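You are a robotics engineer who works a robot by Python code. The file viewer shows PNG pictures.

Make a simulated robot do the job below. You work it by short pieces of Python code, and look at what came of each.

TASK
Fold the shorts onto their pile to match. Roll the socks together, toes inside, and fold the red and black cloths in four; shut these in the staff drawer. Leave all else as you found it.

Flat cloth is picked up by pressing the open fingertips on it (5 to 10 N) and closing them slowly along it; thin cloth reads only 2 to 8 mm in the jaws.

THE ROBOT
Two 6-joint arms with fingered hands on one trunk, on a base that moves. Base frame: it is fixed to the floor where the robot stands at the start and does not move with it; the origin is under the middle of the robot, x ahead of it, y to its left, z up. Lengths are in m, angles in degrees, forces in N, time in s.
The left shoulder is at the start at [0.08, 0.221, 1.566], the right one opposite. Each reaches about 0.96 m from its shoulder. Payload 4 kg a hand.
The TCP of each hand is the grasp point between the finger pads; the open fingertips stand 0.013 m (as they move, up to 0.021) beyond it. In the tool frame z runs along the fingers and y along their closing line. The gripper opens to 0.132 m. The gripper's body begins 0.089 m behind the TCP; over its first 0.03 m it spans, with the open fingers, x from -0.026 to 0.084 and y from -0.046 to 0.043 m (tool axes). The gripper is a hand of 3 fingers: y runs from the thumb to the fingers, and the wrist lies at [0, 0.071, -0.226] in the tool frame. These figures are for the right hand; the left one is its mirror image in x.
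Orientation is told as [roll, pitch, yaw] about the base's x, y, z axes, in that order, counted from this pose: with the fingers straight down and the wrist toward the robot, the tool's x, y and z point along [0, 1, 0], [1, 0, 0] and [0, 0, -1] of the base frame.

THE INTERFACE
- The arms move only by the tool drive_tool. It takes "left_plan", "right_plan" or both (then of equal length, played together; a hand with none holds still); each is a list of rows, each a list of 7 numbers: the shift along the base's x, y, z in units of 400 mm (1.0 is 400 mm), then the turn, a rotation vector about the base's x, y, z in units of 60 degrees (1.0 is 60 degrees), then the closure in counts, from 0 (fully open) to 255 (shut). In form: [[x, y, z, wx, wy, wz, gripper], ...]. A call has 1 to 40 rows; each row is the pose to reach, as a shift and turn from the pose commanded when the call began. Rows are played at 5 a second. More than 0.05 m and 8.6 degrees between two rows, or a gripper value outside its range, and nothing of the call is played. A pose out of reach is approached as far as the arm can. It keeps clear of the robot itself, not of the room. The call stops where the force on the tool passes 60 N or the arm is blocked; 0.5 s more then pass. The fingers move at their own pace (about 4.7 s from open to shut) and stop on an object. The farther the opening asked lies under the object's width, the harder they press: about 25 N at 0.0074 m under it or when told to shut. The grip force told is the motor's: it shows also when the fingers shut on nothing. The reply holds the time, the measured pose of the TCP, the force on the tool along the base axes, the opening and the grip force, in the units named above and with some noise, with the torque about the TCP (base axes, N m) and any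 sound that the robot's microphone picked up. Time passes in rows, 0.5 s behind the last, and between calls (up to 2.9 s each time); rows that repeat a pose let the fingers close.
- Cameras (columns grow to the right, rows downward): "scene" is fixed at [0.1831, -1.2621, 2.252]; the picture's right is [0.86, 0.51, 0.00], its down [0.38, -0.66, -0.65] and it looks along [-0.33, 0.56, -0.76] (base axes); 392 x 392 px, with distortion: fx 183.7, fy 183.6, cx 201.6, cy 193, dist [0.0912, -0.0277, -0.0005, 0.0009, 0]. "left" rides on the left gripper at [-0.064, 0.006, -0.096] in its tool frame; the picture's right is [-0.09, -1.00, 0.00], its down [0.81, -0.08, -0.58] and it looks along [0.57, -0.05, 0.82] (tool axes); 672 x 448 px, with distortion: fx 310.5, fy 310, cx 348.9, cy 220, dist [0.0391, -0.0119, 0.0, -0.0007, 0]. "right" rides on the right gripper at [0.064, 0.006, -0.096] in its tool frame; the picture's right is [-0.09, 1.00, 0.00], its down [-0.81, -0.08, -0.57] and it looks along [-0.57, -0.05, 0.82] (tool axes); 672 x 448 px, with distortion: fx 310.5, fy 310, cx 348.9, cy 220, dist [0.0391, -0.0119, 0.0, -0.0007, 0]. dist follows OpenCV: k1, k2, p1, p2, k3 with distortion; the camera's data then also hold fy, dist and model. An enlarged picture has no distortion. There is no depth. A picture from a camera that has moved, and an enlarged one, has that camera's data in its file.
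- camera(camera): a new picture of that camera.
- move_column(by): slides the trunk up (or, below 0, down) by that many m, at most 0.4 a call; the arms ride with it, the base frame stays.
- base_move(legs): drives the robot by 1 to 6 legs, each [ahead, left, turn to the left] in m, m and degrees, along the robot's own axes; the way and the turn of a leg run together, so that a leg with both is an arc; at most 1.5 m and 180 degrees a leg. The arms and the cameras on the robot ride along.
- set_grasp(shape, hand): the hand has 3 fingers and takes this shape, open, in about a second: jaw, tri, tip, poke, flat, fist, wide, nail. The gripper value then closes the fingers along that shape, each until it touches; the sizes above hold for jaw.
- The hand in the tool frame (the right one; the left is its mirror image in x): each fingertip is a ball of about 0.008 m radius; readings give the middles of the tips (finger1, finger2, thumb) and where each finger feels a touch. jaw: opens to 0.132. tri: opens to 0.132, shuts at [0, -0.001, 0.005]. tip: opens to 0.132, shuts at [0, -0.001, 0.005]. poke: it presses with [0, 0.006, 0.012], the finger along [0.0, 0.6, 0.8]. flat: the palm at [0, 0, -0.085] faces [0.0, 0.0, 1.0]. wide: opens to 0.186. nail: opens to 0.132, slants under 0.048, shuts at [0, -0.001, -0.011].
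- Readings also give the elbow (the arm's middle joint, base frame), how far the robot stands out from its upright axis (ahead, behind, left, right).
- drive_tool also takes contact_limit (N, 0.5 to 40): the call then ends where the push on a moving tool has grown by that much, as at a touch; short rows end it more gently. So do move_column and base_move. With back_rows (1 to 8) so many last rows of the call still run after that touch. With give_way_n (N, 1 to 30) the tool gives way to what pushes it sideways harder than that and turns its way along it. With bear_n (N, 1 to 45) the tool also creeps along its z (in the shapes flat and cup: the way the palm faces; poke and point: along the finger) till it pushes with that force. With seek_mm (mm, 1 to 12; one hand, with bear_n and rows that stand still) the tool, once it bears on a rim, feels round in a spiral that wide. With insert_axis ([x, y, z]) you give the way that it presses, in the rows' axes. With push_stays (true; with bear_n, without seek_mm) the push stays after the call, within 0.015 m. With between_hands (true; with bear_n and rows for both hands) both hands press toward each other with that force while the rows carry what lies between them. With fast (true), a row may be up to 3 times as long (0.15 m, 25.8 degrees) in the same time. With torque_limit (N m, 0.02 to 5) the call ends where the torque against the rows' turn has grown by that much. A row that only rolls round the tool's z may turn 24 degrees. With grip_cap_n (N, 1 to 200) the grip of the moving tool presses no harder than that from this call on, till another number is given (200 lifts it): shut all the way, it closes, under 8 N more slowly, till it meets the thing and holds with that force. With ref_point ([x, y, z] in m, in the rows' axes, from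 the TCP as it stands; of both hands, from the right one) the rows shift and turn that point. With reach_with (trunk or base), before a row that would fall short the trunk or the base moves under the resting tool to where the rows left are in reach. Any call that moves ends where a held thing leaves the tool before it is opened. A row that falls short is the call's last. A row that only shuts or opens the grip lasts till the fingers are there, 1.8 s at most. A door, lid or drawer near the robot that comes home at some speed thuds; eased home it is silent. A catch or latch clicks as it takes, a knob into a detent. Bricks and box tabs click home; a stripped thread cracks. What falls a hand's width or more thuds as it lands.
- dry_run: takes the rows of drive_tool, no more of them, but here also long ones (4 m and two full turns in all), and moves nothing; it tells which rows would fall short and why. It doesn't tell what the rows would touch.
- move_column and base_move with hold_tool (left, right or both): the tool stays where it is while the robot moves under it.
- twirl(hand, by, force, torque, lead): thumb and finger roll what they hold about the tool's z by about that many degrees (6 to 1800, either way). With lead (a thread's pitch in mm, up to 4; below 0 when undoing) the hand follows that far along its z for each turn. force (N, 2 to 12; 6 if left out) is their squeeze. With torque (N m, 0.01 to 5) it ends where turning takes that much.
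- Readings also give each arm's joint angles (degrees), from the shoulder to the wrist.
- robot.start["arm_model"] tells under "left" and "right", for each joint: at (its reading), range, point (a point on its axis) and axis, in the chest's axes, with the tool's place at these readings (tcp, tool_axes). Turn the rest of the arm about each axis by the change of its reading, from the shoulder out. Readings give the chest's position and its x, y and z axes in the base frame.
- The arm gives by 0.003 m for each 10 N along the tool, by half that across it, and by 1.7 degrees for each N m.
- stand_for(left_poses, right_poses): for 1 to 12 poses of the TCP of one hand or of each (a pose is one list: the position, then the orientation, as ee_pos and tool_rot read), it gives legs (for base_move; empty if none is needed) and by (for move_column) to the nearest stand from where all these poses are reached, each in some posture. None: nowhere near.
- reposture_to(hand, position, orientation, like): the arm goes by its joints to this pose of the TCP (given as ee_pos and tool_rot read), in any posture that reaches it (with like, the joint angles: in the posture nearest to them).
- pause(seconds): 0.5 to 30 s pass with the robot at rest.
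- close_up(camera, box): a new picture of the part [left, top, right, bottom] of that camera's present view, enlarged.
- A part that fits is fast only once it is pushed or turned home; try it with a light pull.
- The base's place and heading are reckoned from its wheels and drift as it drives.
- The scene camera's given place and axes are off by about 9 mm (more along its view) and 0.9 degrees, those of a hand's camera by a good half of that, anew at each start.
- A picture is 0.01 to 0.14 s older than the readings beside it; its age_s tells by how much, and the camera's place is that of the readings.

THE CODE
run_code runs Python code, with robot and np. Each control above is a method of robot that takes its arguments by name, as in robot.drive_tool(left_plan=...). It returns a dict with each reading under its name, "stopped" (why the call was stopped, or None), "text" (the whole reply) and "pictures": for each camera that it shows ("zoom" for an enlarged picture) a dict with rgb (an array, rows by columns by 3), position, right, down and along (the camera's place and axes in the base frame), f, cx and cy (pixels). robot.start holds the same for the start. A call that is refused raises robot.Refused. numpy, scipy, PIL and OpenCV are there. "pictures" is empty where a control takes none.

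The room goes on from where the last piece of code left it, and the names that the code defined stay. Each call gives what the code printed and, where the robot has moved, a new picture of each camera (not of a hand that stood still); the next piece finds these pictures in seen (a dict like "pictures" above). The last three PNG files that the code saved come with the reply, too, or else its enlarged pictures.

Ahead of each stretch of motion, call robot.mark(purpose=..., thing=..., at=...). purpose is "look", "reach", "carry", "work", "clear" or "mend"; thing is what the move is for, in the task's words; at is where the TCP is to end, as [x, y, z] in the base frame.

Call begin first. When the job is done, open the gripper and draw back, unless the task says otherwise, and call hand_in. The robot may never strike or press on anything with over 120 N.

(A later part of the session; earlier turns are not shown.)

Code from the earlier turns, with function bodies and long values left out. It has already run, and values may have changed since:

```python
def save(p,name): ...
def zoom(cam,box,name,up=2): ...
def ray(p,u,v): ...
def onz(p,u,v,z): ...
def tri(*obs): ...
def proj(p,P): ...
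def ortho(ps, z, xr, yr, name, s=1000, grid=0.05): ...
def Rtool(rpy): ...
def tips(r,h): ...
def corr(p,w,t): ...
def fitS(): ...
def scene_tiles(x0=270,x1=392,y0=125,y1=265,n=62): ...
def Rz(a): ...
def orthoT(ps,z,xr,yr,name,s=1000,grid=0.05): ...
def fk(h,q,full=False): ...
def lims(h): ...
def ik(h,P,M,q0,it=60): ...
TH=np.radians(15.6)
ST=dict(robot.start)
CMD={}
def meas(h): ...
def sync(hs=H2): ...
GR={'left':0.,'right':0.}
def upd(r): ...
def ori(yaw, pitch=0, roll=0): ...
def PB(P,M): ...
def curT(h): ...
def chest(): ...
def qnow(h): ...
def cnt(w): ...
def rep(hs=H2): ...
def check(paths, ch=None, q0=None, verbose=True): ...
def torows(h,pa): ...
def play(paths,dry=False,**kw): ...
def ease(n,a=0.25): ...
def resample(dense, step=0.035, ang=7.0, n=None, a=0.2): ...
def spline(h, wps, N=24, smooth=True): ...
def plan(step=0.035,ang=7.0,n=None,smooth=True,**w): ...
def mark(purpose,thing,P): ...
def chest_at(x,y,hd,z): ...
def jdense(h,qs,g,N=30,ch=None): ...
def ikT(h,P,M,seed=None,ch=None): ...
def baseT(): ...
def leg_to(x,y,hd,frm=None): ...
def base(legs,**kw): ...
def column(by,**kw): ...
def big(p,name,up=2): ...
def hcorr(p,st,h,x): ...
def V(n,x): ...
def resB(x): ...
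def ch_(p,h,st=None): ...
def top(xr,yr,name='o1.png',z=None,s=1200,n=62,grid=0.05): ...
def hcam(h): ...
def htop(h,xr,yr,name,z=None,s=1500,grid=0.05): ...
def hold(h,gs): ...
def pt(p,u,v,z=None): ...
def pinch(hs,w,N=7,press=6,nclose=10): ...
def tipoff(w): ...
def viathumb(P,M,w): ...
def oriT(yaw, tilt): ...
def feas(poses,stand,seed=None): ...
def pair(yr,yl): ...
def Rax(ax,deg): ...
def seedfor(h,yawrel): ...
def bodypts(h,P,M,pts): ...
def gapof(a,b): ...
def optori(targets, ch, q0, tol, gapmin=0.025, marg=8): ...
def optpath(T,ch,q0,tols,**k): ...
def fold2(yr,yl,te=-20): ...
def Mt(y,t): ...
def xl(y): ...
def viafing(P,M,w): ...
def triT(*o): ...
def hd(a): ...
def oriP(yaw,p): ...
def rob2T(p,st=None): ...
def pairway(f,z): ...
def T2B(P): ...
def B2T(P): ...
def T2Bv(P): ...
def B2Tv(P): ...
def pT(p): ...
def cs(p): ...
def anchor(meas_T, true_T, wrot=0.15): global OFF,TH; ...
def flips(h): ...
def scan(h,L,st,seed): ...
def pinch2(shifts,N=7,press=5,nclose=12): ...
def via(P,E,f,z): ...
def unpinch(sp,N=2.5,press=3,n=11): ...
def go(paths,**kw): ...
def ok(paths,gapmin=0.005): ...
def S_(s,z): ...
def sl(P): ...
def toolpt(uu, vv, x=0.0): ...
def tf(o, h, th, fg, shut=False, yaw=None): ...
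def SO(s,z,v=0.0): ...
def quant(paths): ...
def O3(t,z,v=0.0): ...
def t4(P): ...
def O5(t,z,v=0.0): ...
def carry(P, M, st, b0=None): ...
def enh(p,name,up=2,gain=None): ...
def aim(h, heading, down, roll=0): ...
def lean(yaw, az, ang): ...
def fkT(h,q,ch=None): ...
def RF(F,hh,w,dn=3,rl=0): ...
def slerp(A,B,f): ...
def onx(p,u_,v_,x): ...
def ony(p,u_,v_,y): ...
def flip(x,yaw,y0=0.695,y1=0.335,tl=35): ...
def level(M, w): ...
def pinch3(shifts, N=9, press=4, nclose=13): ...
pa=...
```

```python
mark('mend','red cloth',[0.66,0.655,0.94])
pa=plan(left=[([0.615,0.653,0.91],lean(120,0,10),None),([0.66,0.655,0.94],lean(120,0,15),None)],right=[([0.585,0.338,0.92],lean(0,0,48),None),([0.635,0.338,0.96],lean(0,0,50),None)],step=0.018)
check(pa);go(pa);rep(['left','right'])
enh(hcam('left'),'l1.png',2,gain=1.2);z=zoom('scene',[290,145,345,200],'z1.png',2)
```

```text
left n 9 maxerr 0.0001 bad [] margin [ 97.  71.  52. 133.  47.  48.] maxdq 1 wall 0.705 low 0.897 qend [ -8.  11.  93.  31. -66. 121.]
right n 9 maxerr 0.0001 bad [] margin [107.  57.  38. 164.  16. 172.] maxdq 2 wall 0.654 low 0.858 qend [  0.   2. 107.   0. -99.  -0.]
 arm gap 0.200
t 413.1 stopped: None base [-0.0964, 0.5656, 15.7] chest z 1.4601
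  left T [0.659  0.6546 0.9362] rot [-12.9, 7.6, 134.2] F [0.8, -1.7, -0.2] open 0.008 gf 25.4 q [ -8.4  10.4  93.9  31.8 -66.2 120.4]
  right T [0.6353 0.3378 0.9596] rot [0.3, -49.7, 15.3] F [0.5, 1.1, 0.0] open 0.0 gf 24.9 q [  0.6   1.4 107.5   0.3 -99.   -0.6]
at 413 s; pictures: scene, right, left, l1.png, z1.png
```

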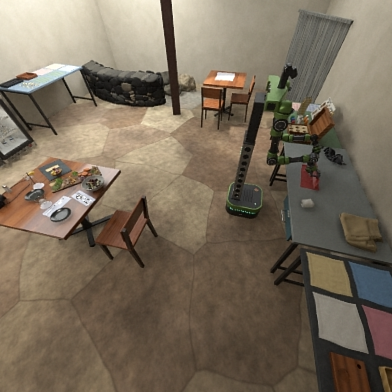

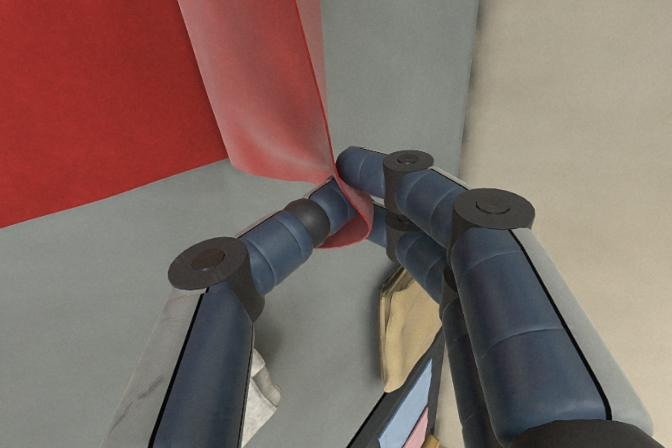

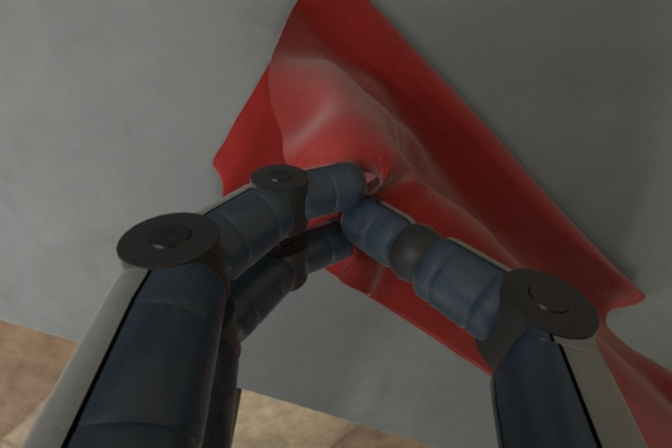

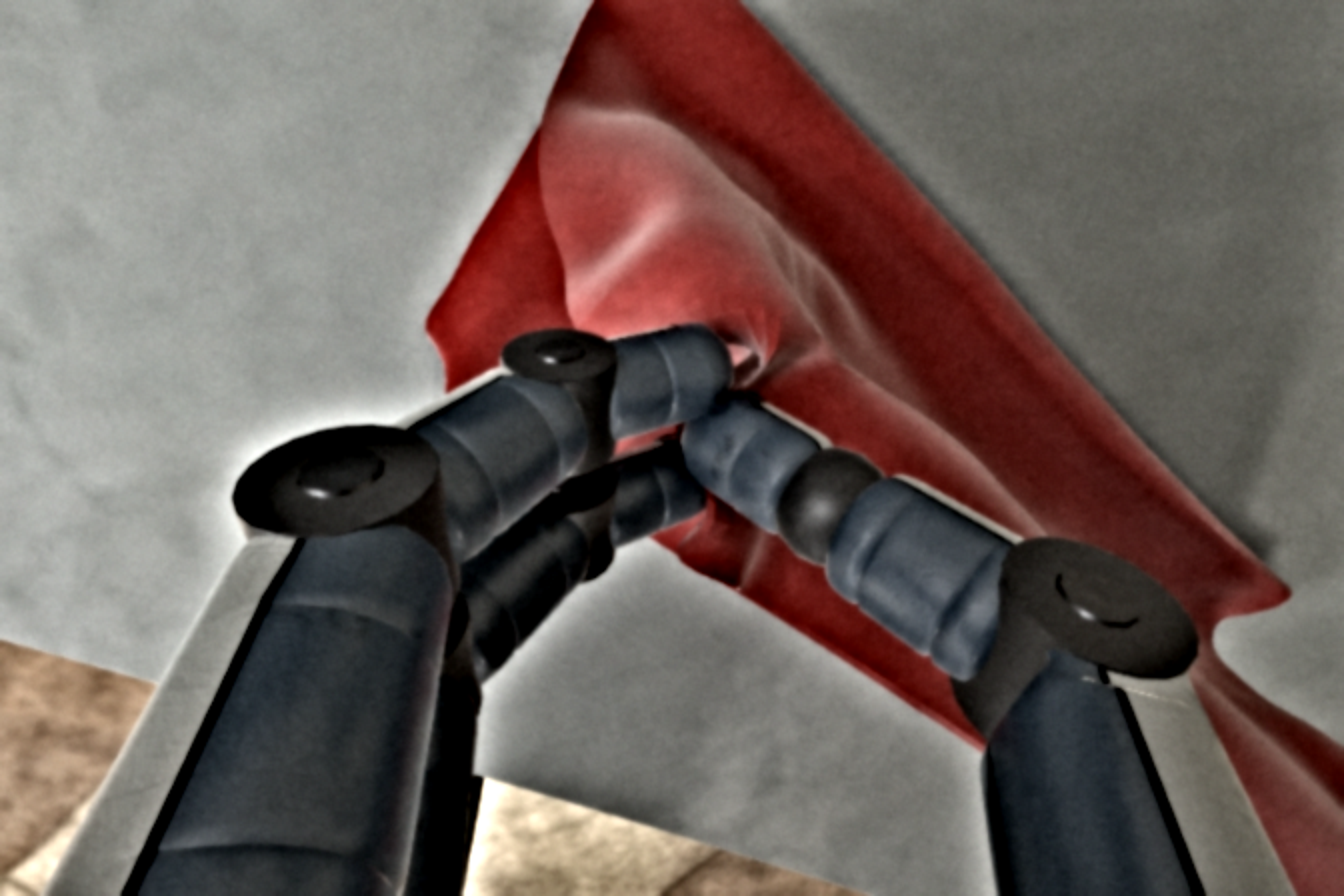

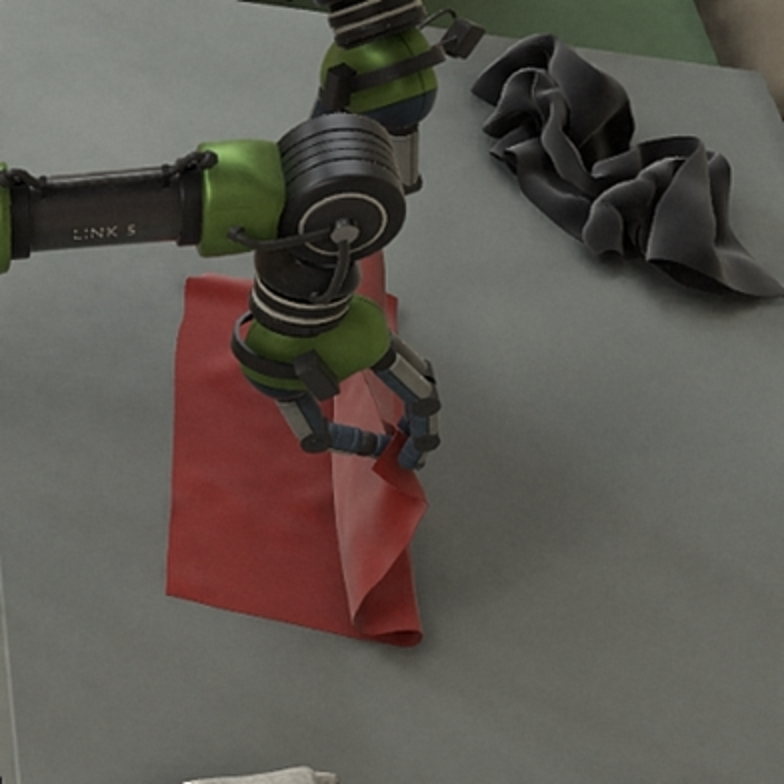

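```python
ps=top((0.46,0.84),(0.26,0.78),'o1.png',s=1800,grid=0.02)
htop('left',(0.46,0.84),(0.26,0.78),'o2.png',s=1800,grid=0.02)
htop('right',(0.46,0.84),(0.26,0.78),'o3.png',s=1800,grid=0.02)
```

```text
at 413 s; pictures: o1.png, o2.png, o3.png
```

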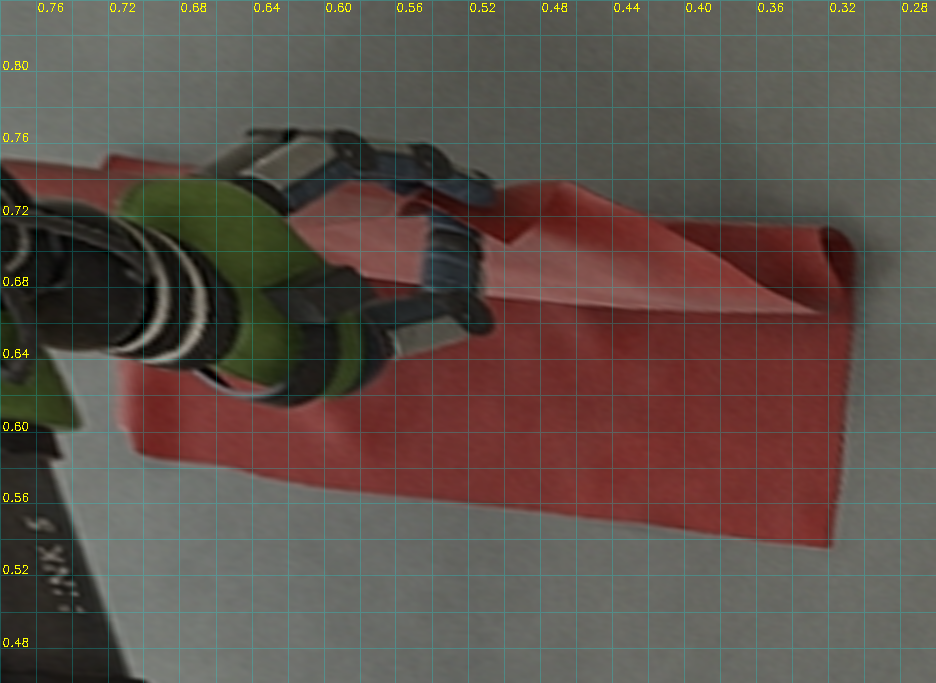

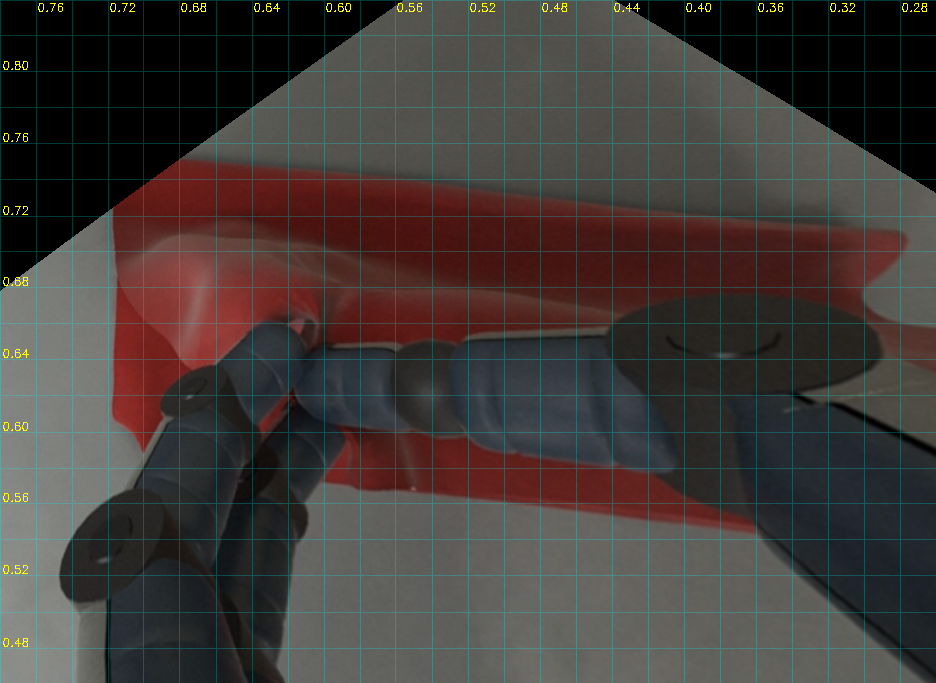

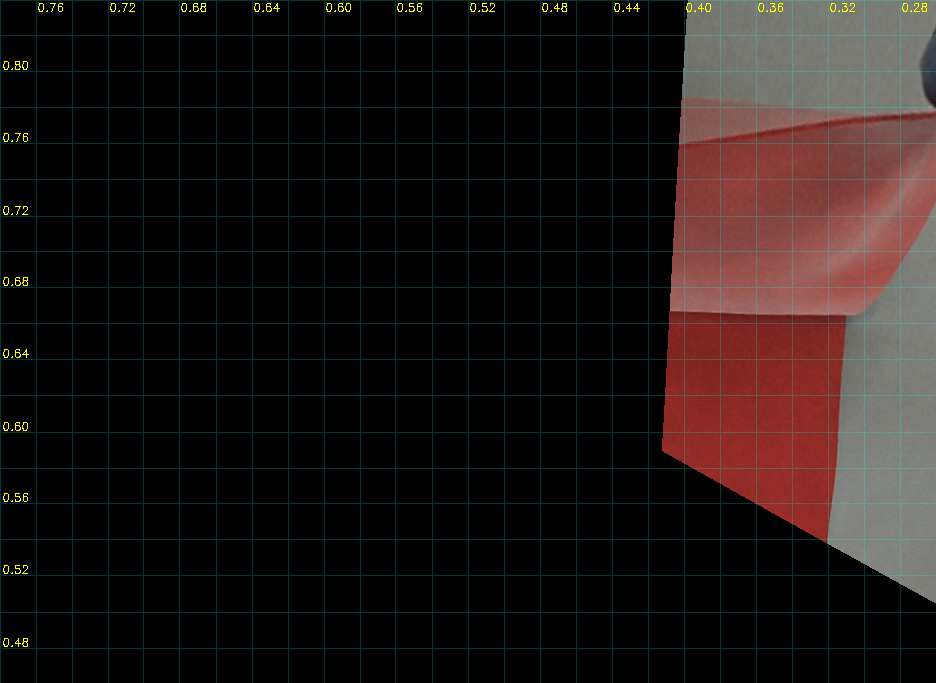

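```python
mark('mend','red cloth',[0.85,0.655,0.95])
L=[([0.715,0.656,0.982],lean(120,0,20),None),([0.785,0.655,0.992],lean(120,0,26),None),([0.85,0.652,0.952],lean(120,0,30),None)]
R=[([0.685,0.334,0.998],lean(0,0,53),None),([0.745,0.33,1.005],lean(0,0,55),None),([0.805,0.326,0.968],lean(0,0,55),None)]
pa=plan(left=L,right=R,step=0.02)
check(pa);go(pa);rep(['left','right'])
z=zoom('scene',[290,140,350,200],'z1.png',2);enh(hcam('left'),'l1.png',2,gain=1.2)
```

```text
left n 14 maxerr 0.0000 bad [] margin [ 99.  78.  52. 120.  48.  51.] maxdq 6 wall 0.866 low 0.957 qend [ -7.  35.  54.  44. -43.  96.]
right n 14 maxerr 0.0001 bad [] margin [105.  68.  40. 164.  15. 170.] maxdq 4 wall 0.821 low 0.937 qend [  2.  25.  74.   0. -84.  -2.]
 arm gap 0.200
t 416.4 stopped: None base [-0.0964, 0.5656, 15.7] chest z 1.4601
  left T [0.8495 0.651  0.9486] rot [-26.2, 14.2, 131.8] F [1.8, -5.9, 0.2] open 0.0067 gf 25.2 q [ -6.9  34.4  54.9  43.8 -43.6  96.7]
  right T [0.8063 0.3272 0.9678] rot [0.4, -54.8, 15.2] F [0.1, 5.0, 0.7] open 0.0 gf 25.1 q [  1.6  24.8  75.2   0.6 -85.   -1.5]
at 417 s; pictures: scene, right, left, z1.png, l1.png
```

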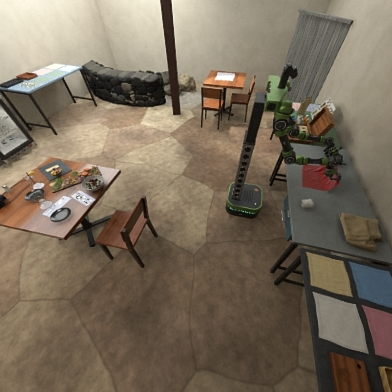

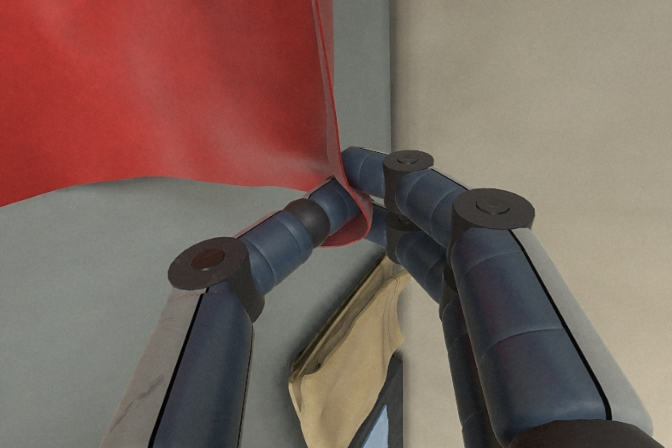

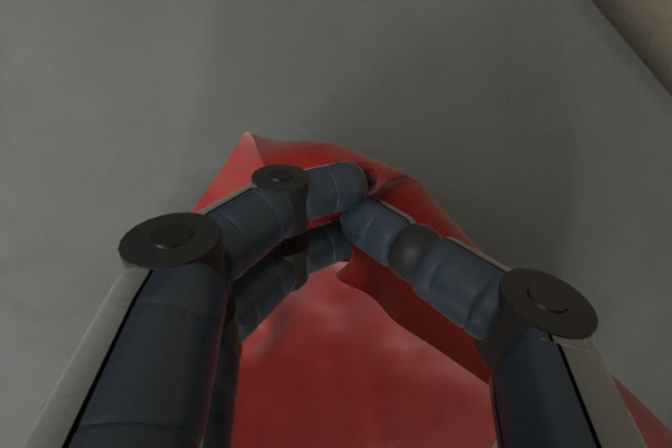

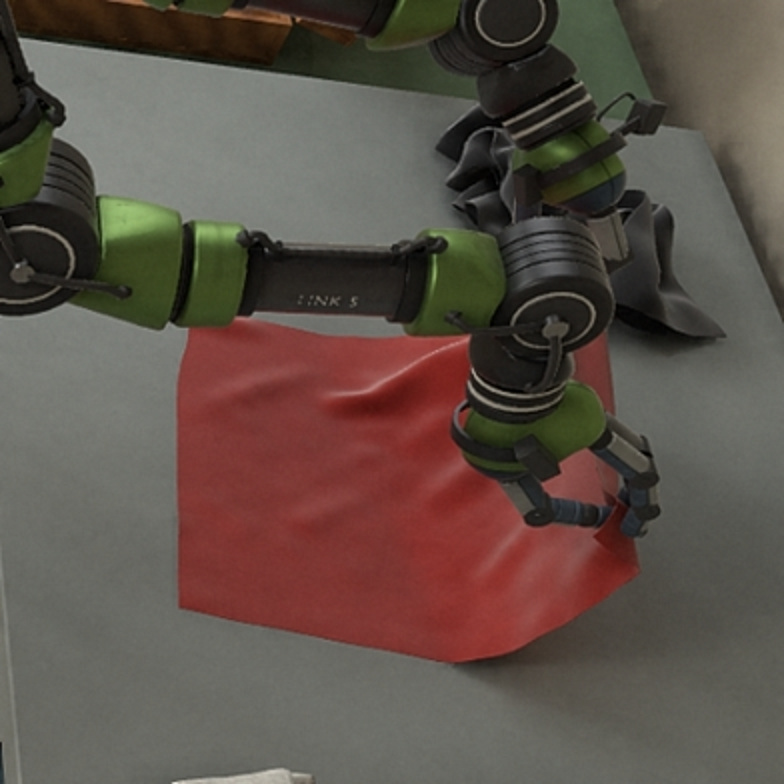

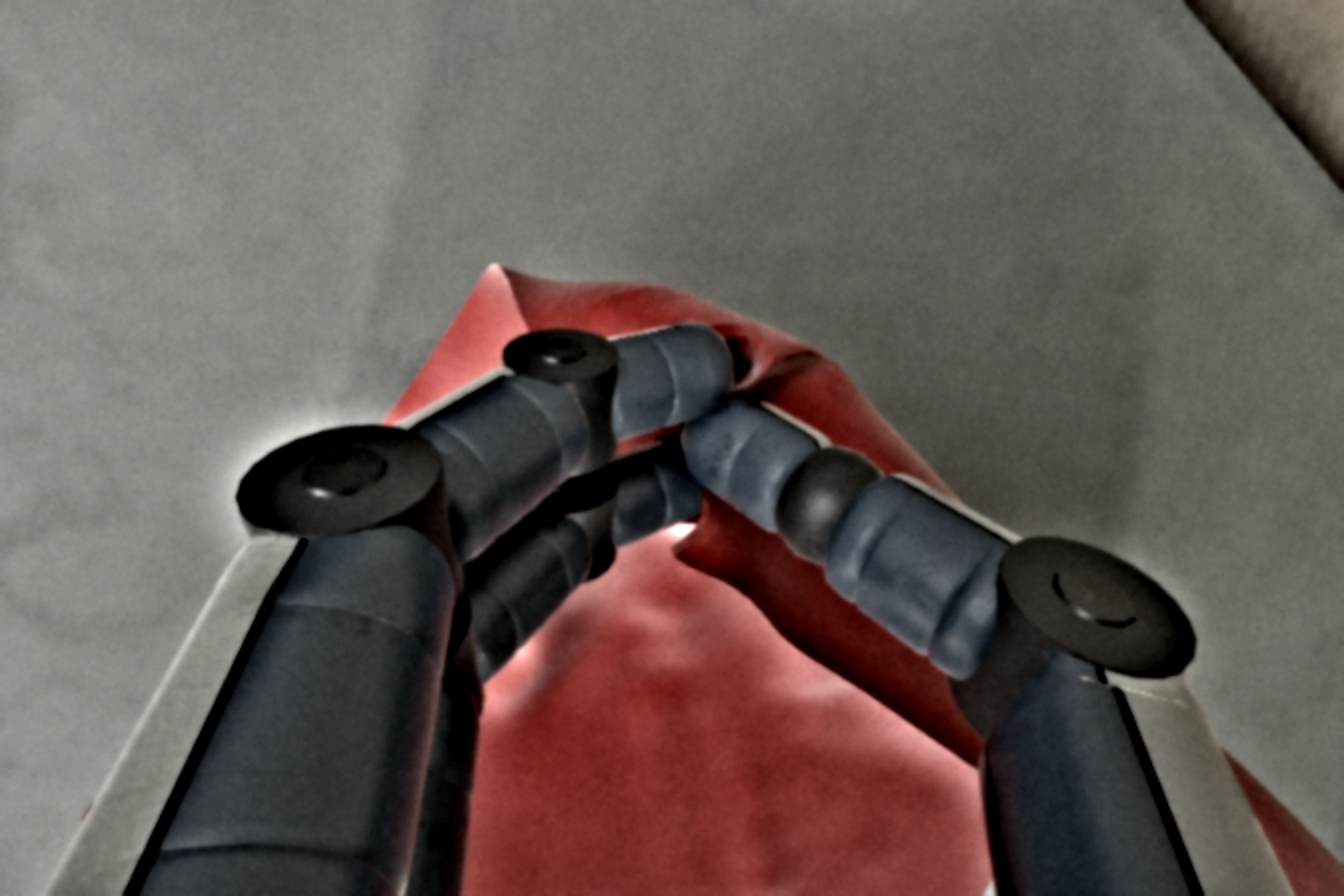

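```python
ps=top((0.46,0.92),(0.26,0.78),'o1.png',s=1800,grid=0.02)
```

```text
at 417 s; pictures: o1.png
```

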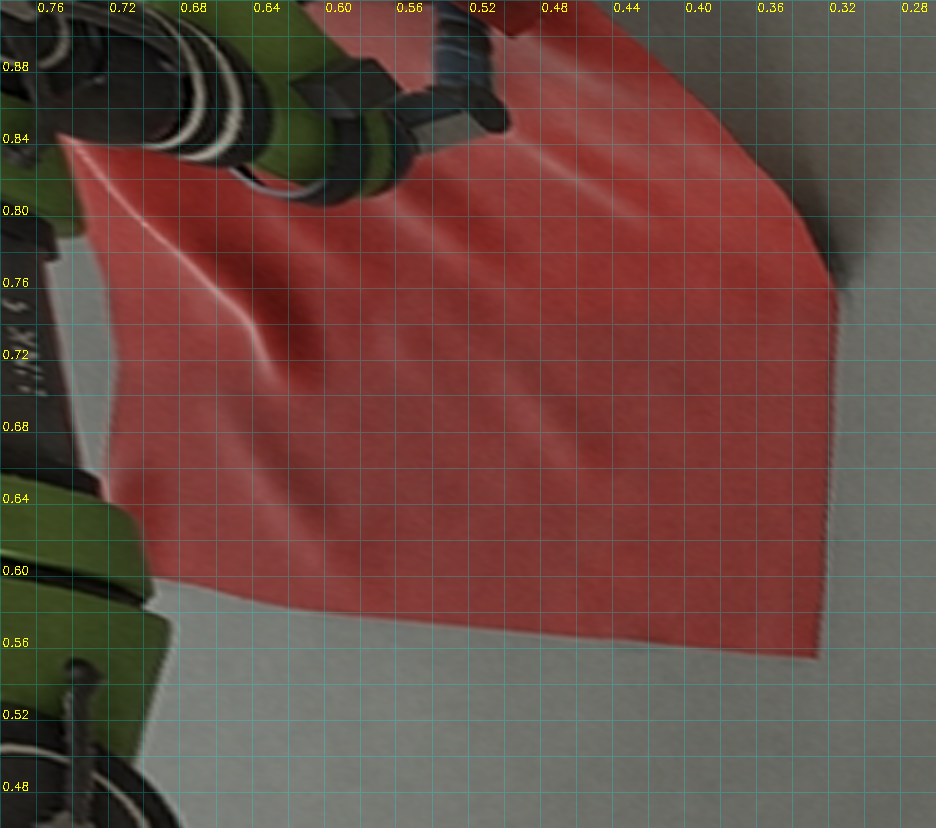

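```python
mark('work','red cloth',[0.642,0.655,0.835])
L=[([0.815,0.65,0.932],lean(120,0,26),None),([0.74,0.652,0.925],lean(119,0,16),None),([0.675,0.654,0.888],lean(118,0,6),None),([0.643,0.655,0.836],lean(117,0,0),None)]
R=[([0.77,0.334,0.95],lean(0,0,53),None),([0.69,0.338,0.94],lean(-1,0,50),None),([0.622,0.341,0.895],lean(-3,0,47),None),([0.588,0.343,0.838],lean(-4,0,44),None)]
pa=plan(left=L,right=R,step=0.022)
check(pa);go(pa);rep(['left','right'])
htop('left',(0.5,0.86),(0.26,0.78),'o2.png',s=1800,grid=0.02)
htop('right',(0.5,0.86),(0.26,0.5),'o3.png',s=1800,grid=0.02)
ps=top((0.5,0.86),(0.26,0.78),'o1.png',s=1800,grid=0.02)
```

```text
left n 15 maxerr 0.0000 bad [] margin [ 99.  83.  52. 120.  47.  54.] maxdq 4 wall 0.862 low 0.859 qend [ -8.  18.  70.  35. -67. 116.]
right n 15 maxerr 0.0001 bad [] margin [106.  62.  48. 161.  21. 169.] maxdq 4 wall 0.816 low 0.819 qend [  0.  -4.  94.   3. -87.   3.]
 arm gap 0.199
t 420.2 stopped: None base [-0.0964, 0.5656, 15.7] chest z 1.4601
  left T [0.6421 0.6545 0.8326] rot [0.2, -0.1, 132.4] F [-0.9, 0.0, 0.9] open 0.0067 gf 25.4 q [ -7.6  17.6  69.6  35.3 -66.4 116.1]
  right T [0.5888 0.3428 0.8377] rot [3.6, -43.9, 10.2] F [1.2, 0.6, 0.8] open 0.0 gf 25.2 q [  0.4  -3.6  94.3   2.4 -86.6   2.4]
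at 421 s; pictures: scene, right, left, o2.png, o3.png, o1.png
```

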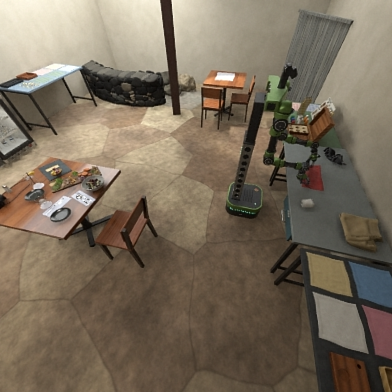

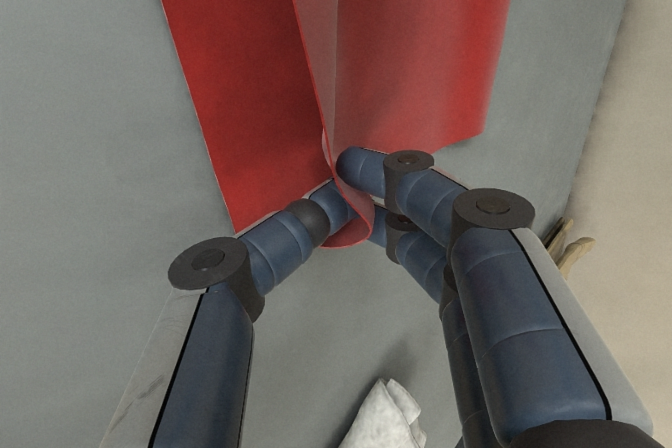

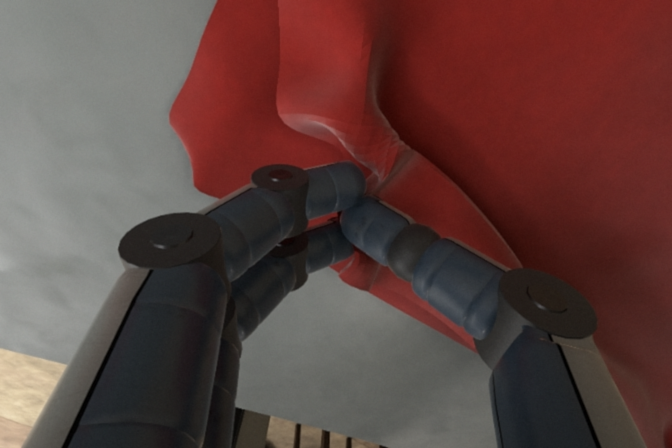

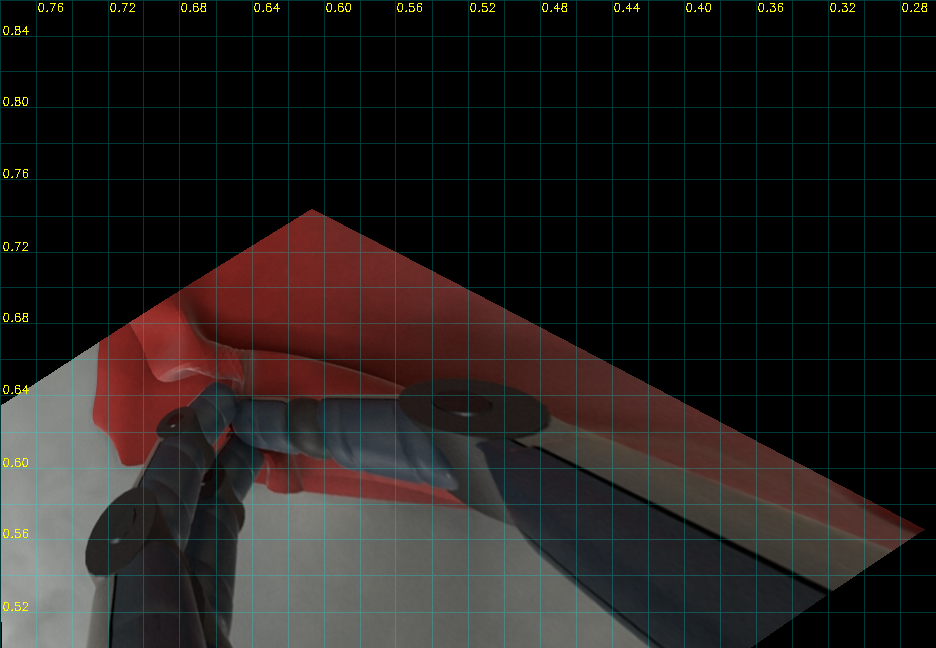

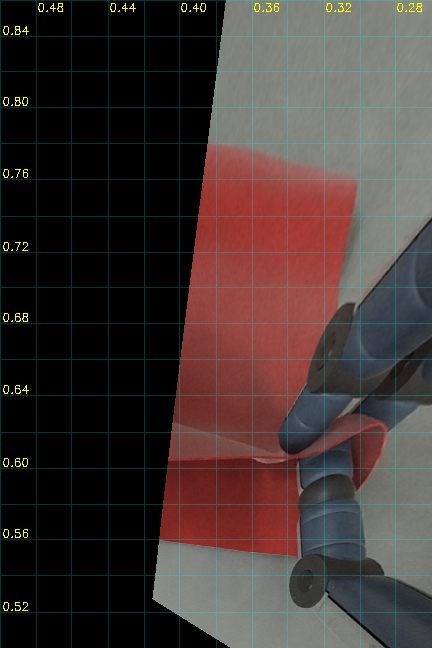

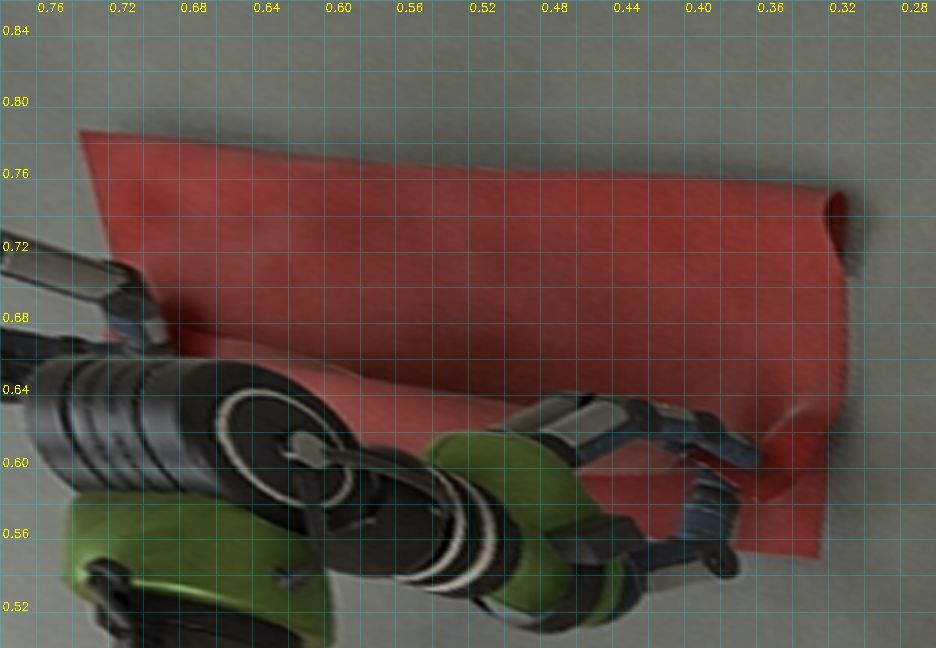

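```python
mark('work','red cloth',[0.638,0.655,0.817])
MR=lean(-4,0,44);ML=ori(117)
pa=plan(left=[([0.630,0.662,0.829],ML,None),([0.638,0.655,0.8175],ML,None)],right=[([0.572,0.348,0.831],MR,None),([0.574,0.345,0.8225],MR,None)],n=5)
check(pa,verbose=False);go(pa)
mark('clear','red cloth',[0.53,0.345,0.87])
th=np.array([0.574,0.345,0.8225])+MR@np.array([0,-0.005,0.004]);PRo=viathumb(th,MR,0.026)
PLo=np.array([0.638,0.655,0.8185])+hd(117)*0.017
pa=plan(left=[(PLo,ML,cnt(0.04))],right=[(PRo,MR,cnt(0.026))],n=6);go(quant(pa))
pa=plan(left=[(PLo+[0,0,0.02],ML,None),(PLo+[-0.01,0.01,0.07],lean(125,0,0),None)],right=[(PRo+[-0.03,0,0.003],MR,None),(PRo+[-0.05,0,0.055],MR,None)],step=0.015)
check(pa);go(pa);rep(['left','right'])
htop('left',(0.5,0.86),(0.26,0.78),'o2.png',s=1800,grid=0.02)
htop('right',(0.5,0.86),(0.26,0.5),'o3.png',s=1800,grid=0.02)
ps=top((0.5,0.86),(0.26,0.78),'o1.png',s=1800,grid=0.02)
```

```text
left n 8 maxerr 0.0001 bad [] margin [101.  78.  61. 128.  43.  44.] maxdq 4 wall 0.704 low 0.843 qend [ -6.  12.  86.  31. -72. 128.]
right n 8 maxerr 0.0001 bad [] margin [107.  55.  37. 161.  20. 169.] maxdq 3 wall 0.605 low 0.815 qend [  0. -11. 110.   3. -95.   3.]
 arm gap 0.224
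t 427.0 stopped: None base [-0.0964, 0.5656, 15.7] chest z 1.4601
  left T [0.6189 0.6801 0.8853] rot [0.2, 0.0, 140.2] F [0.0, 0.6, -0.2] open 0.0401 gf 0.1 q [ -5.5  11.5  86.7  31.1 -72.5 127.7]
  right T [0.537  0.3435 0.8885] rot [3.6, -43.9, 10.2] F [0.6, 0.5, 0.3] open 0.0274 gf 0.1 q [  0.4 -11.6 110.5   2.4 -94.8   2.8]
at 427 s; pictures: scene, right, left, o2.png, o3.png, o1.png
```

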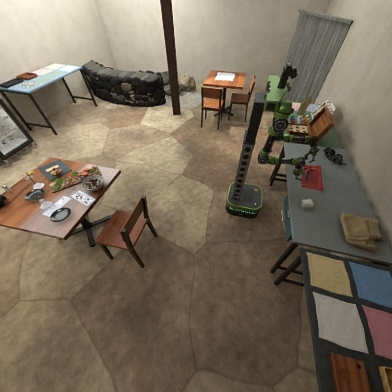

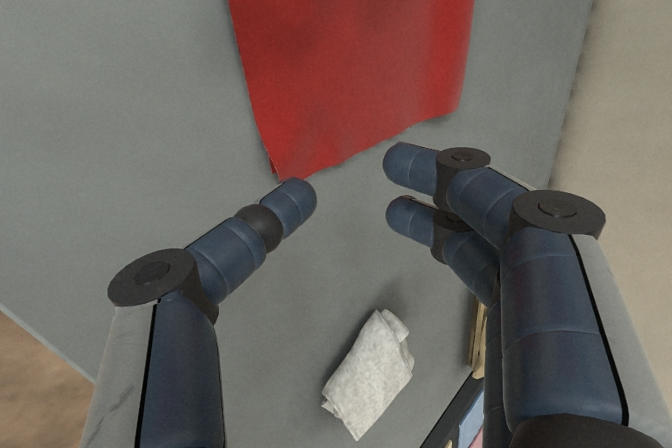

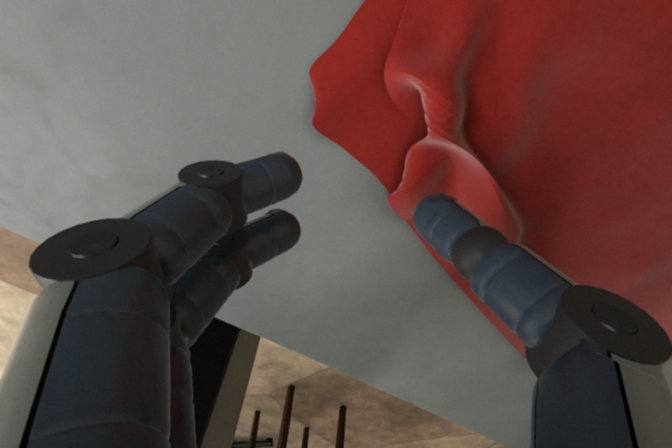

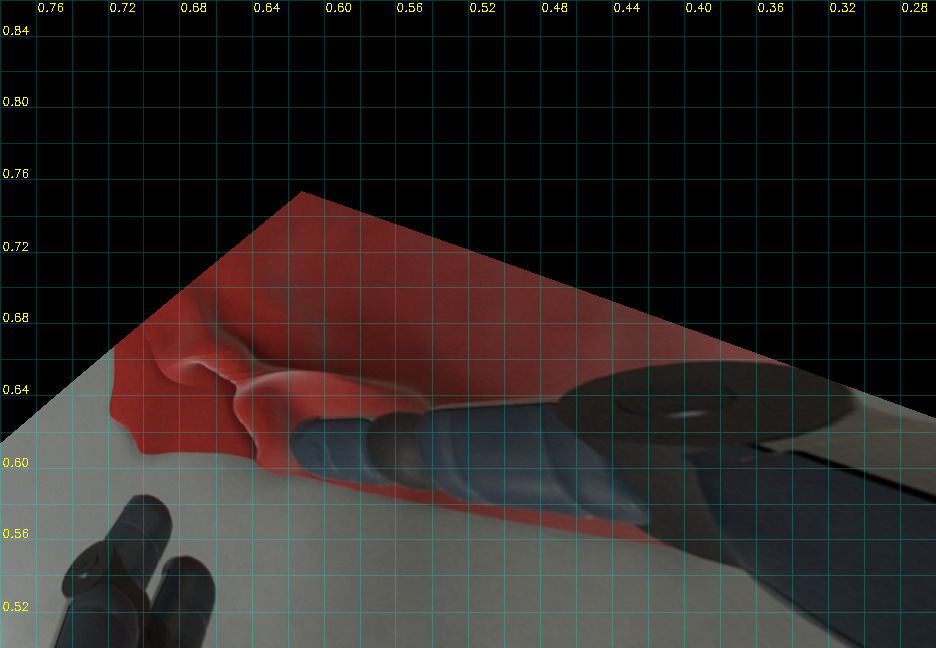

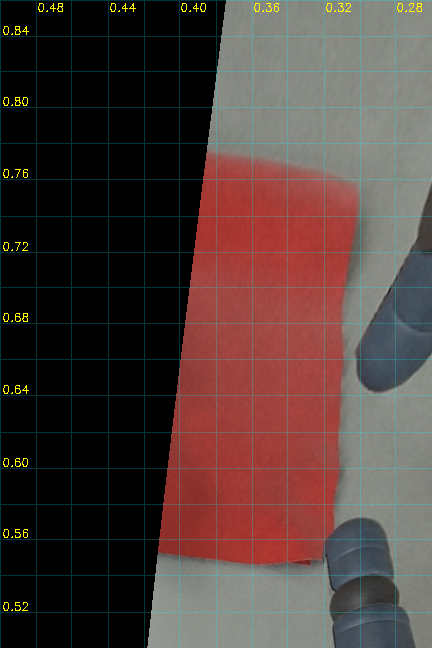

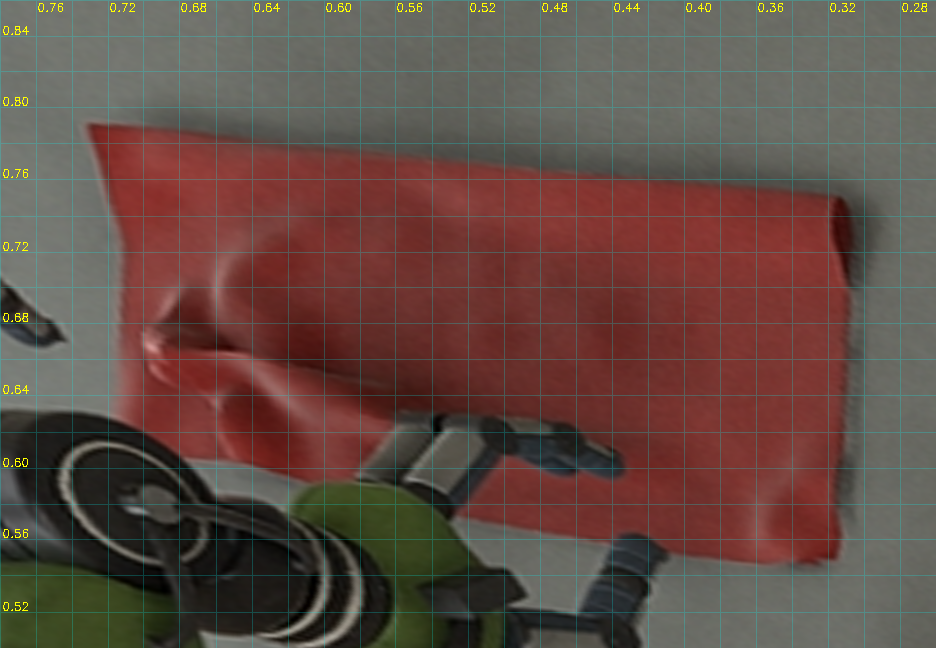

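```python
b=baseT()
def dragposes(y0,rot=-90,P0=(0.65,0.385),P1=(0.46,0.50),n=7):
    o=[]
    for f in np.linspace(0,1,n):
        a=f*np.pi/2
        o.append(([P0[0]+(P1[0]-P0[0])*np.sin(a),P0[1]+(P1[1]-P0[1])*(1-np.cos(a)),0.815],ori(y0+rot*f)))
    return o
for z in (1.46,1.40,1.35):
  for y0 in (0,-15,-30,-45):
    print(z,y0,scan('right',dragposes(y0),(b[0],b[1],b[2],z),qnow('right')))
for z in (1.46,1.40):
  for y0 in (180,165,150,135,90,60):
    print('R+',z,y0,scan('right',dragposes(y0),(b[0],b[1],b[2],z),np.array([0,20,60,40,-60,100.])),'L',scan('left',dragposes(y0),(b[0],b[1],b[2],z),qnow('left')))
```

```text
1.46 0 [-10, -1285, -1264, -1161, -1113, -1309, -1369]
1.46 -15 [-7, -1081, -1062, -1047, -1049, -1055, -1052]
1.46 -30 [-1, -1087, -1057, -1042, -1051, -1054, -1058]
1.46 -45 [16, 12, 17, 26, 38, 47, 23]
1.4 0 [-28, -67, -64, -32, 2, 14, 27]
1.4 -15 [-22, -46, -30, 1, 11, 23, 36]
1.4 -30 [-9, -16, 1, 9, 20, 33, 37]
1.4 -45 [2, 3, 9, 18, 30, 37, 19]
1.35 0 [-93, -122, -110, -70, -17, 8, 20]
1.35 -15 [-82, -92, -69, -26, 5, 17, 29]
1.35 -30 [-60, -56, -26, 3, 14, 26, 30]
1.35 -45 [-31, -17, 3, 12, 23, 30, 16]
R+ 1.46 180 [-58, -147, -225, -291, -348, -403, -468] L [-283, -203, -103, -17, 17, 38, 46]
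R+ 1.46 165 [-145, -219, -282, -337, -391, -448, -537] L [-224, -97, -8, 18, 37, 48, 37]
R+ 1.46 150 [-221, -280, -333, -384, -437, -529, -557] L [-102, 2, 22, 39, 50, 39, 27]
R+ 1.46 135 [-289, -338, -385, -435, -520, -561, -599] L [-5, 28, 43, 53, 41, 30, 19]
R+ 1.46 90 [-451, -496, -528, -556, -602, -638, -1034] L [-33, -7, -406, -439, -471, -530, -556]
R+ 1.46 60 [16, 3, -28, -57, -60, -36, 0] L [-56, -37, -18, -1031, -1065, -1053, -1069]
R+ 1.4 180 [-54, -133, -205, -267, -321, -373, -427] L [-275, -167, -92, -19, 14, 33, 38]
R+ 1.4 165 [-130, -198, -257, -311, -361, -412, -470] L [-171, -85, -11, 15, 32, 40, 29]
R+ 1.4 150 [-198, -254, -305, -353, -401, -454, -515] L [-75, 0, 17, 33, 42, 31, 19]
R+ 1.4 135 [-258, -305, -350, -395, -443, -498, -563] L [5, 21, 36, 44, 33, 22, 11]
R+ 1.4 90 [-445, -482, -515, -562, -599, -627, -673] L [18, 40, 31, 19, 8, -7, -56]
R+ 1.4 60 [4, -39, -92, -128, -128, -93, -41] L [-29, -5, -501, -524, -556, -576, -606]
at 427 s; pictures: none, as the robot has not moved
```

```python
w=0.124
def lv(yaw): return level(ori(yaw),w)[0]
P0=np.array([0.648,0.425,0.826])
mark('reach','red cloth',P0)
pa=quant(plan(right=[([0.59,0.38,0.885],lean(-25,0,24),cnt(0.08)),([0.64,0.42,0.855],lean(-43,0,4),cnt(0.118)),(P0,lv(-46),cnt(w))],step=0.02,ang=6))
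check({**pa,'left':[(CMD['left'][0],CMD['left'][1],0)]*len(pa['right'])})
DP=[([P0[0]+(0.495-P0[0])*np.sin(f*np.pi/2),P0[1]+(0.52-P0[1])*(1-np.cos(f*np.pi/2)),0.817],lv(-46-87*f)) for f in np.linspace(0,1,7)]
print(feas({'right':DP,'left':[curT('left')]*7},(b[0],b[1],b[2],1.46),{'right':qnow('right'),'left':qnow('left')}),scan('right',DP,(b[0],b[1],b[2],1.46),qnow('right')))
```

```text
right n 13 maxerr 0.0001 bad [] margin [104.  56.  35. 135.   2. 123.] maxdq 9 wall 0.756 low 0.849 qend [  -3.   37.   37.   29. -100.   48.]
left n 13 maxerr 0.0000 bad [] margin [101.  78.  61. 133.  43.  44.] maxdq 0 wall 0.689 low 0.912 qend [ -6.  12.  86.  31. -72. 128.]
 arm gap 0.145
{'right': 16, 'left': 43, 'gap': np.float64(0.128)} [16, 15, 20, 29, 40, 46, 24]
at 427 s; pictures: none, as the robot has not moved
```

```python
pa=quant(plan(right=[([0.59,0.38,0.88],lean(-35,0,28),cnt(0.075)),([0.637,0.417,0.853],lean(-47,0,8),cnt(0.115)),(P0,lv(-46),cnt(w))],step=0.018,ang=5.5))
check(pa);go(pa);rep(['right']);print(B2T(tips(ST,'right')).round(4))
htop('right',(0.5,0.86),(0.26,0.62),'o3.png',s=1800,grid=0.02)
```

```text
right n 15 maxerr 0.0001 bad [] margin [104.  56.  35. 134.   8. 121.] maxdq 11 wall 0.756 low 0.849 qend [  -3.   37.   37.   29. -101.   48.]
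t 430.6 stopped: None base [-0.0964, 0.5656, 15.7] chest z 1.4601
  right T [0.6494 0.425  0.8255] rot [-0.1, -0.3, -30.4] F [0.2, 0.2, 0.4] open 0.1262 gf 0.0 q [  -3.4   36.3   38.4   29.5 -101.4   48.2]
[[0.7075 0.383  0.8192]
 [0.6898 0.3671 0.8213]
 [0.5993 0.4775 0.8195]]
at 431 s; pictures: scene, right, o3.png
```

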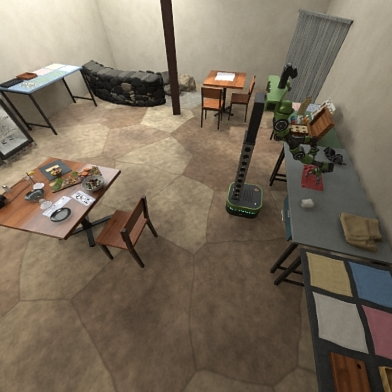

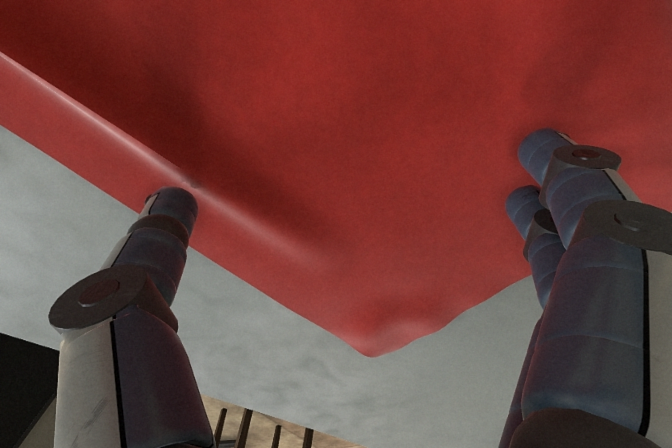

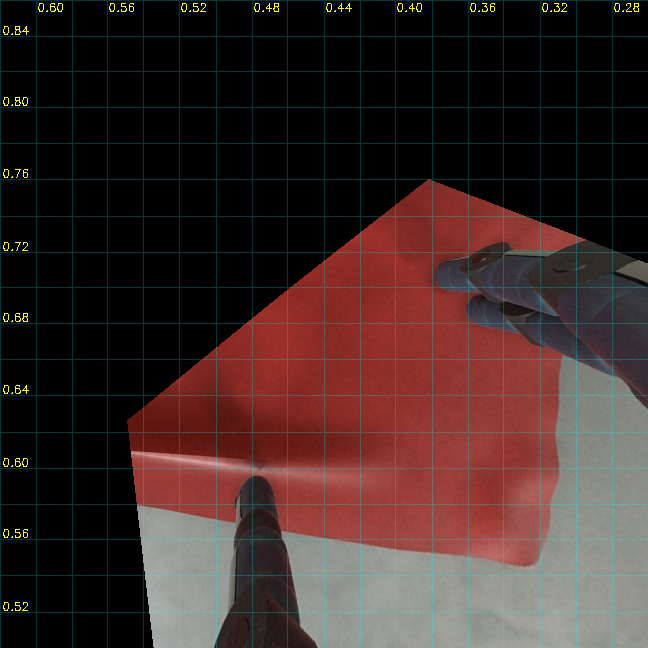

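```python
mark('work','red cloth',[0.497,0.52,0.815])
g=GR['right'];z0=0.8185
rows=[(T2B([0.6494,0.425,z0]),CMD['right'][1],g)]*3
for f in ease(19,0.2):
    rows.append((T2B([0.6494+(0.497-0.6494)*np.sin(f*np.pi/2),0.425+(0.52-0.425)*(1-np.cos(f*np.pi/2)),z0]),Rz(TH)@lv(-46-87*f),g))
check({'right':rows});ok({'right':rows})
r=play({'right':rows},bear_n=5);rep(['right']);print(B2T(tips(ST,'right')).round(4))
htop('right',(0.32,0.8),(0.32,0.8),'o3.png',s=1600,grid=0.02)
ps=top((0.34,0.9),(0.3,0.85),'o1.png',s=1500,grid=0.02)
```

```text
right n 22 maxerr 0.0000 bad [] margin [ 85.  62.  31. 124.  15.  24.] maxdq 7 wall 0.757 low 0.842 qend [-22.  -4.  94.  20. -55. 148.]
t 435.7 stopped: None base [-0.0964, 0.5656, 15.7] chest z 1.4601
  right T [0.4981 0.52   0.8141] rot [-0.2, -0.2, -117.5] F [0.4, -1.4, 4.6] open 0.1213 gf 1.0 q [-21.3  -4.5  93.7  20.3 -54.  147.5]
[[0.4605 0.4616 0.8088]
 [0.4429 0.4785 0.8092]
 [0.545  0.5708 0.808 ]]
at 436 s; pictures: scene, right, o3.png, o1.png
```

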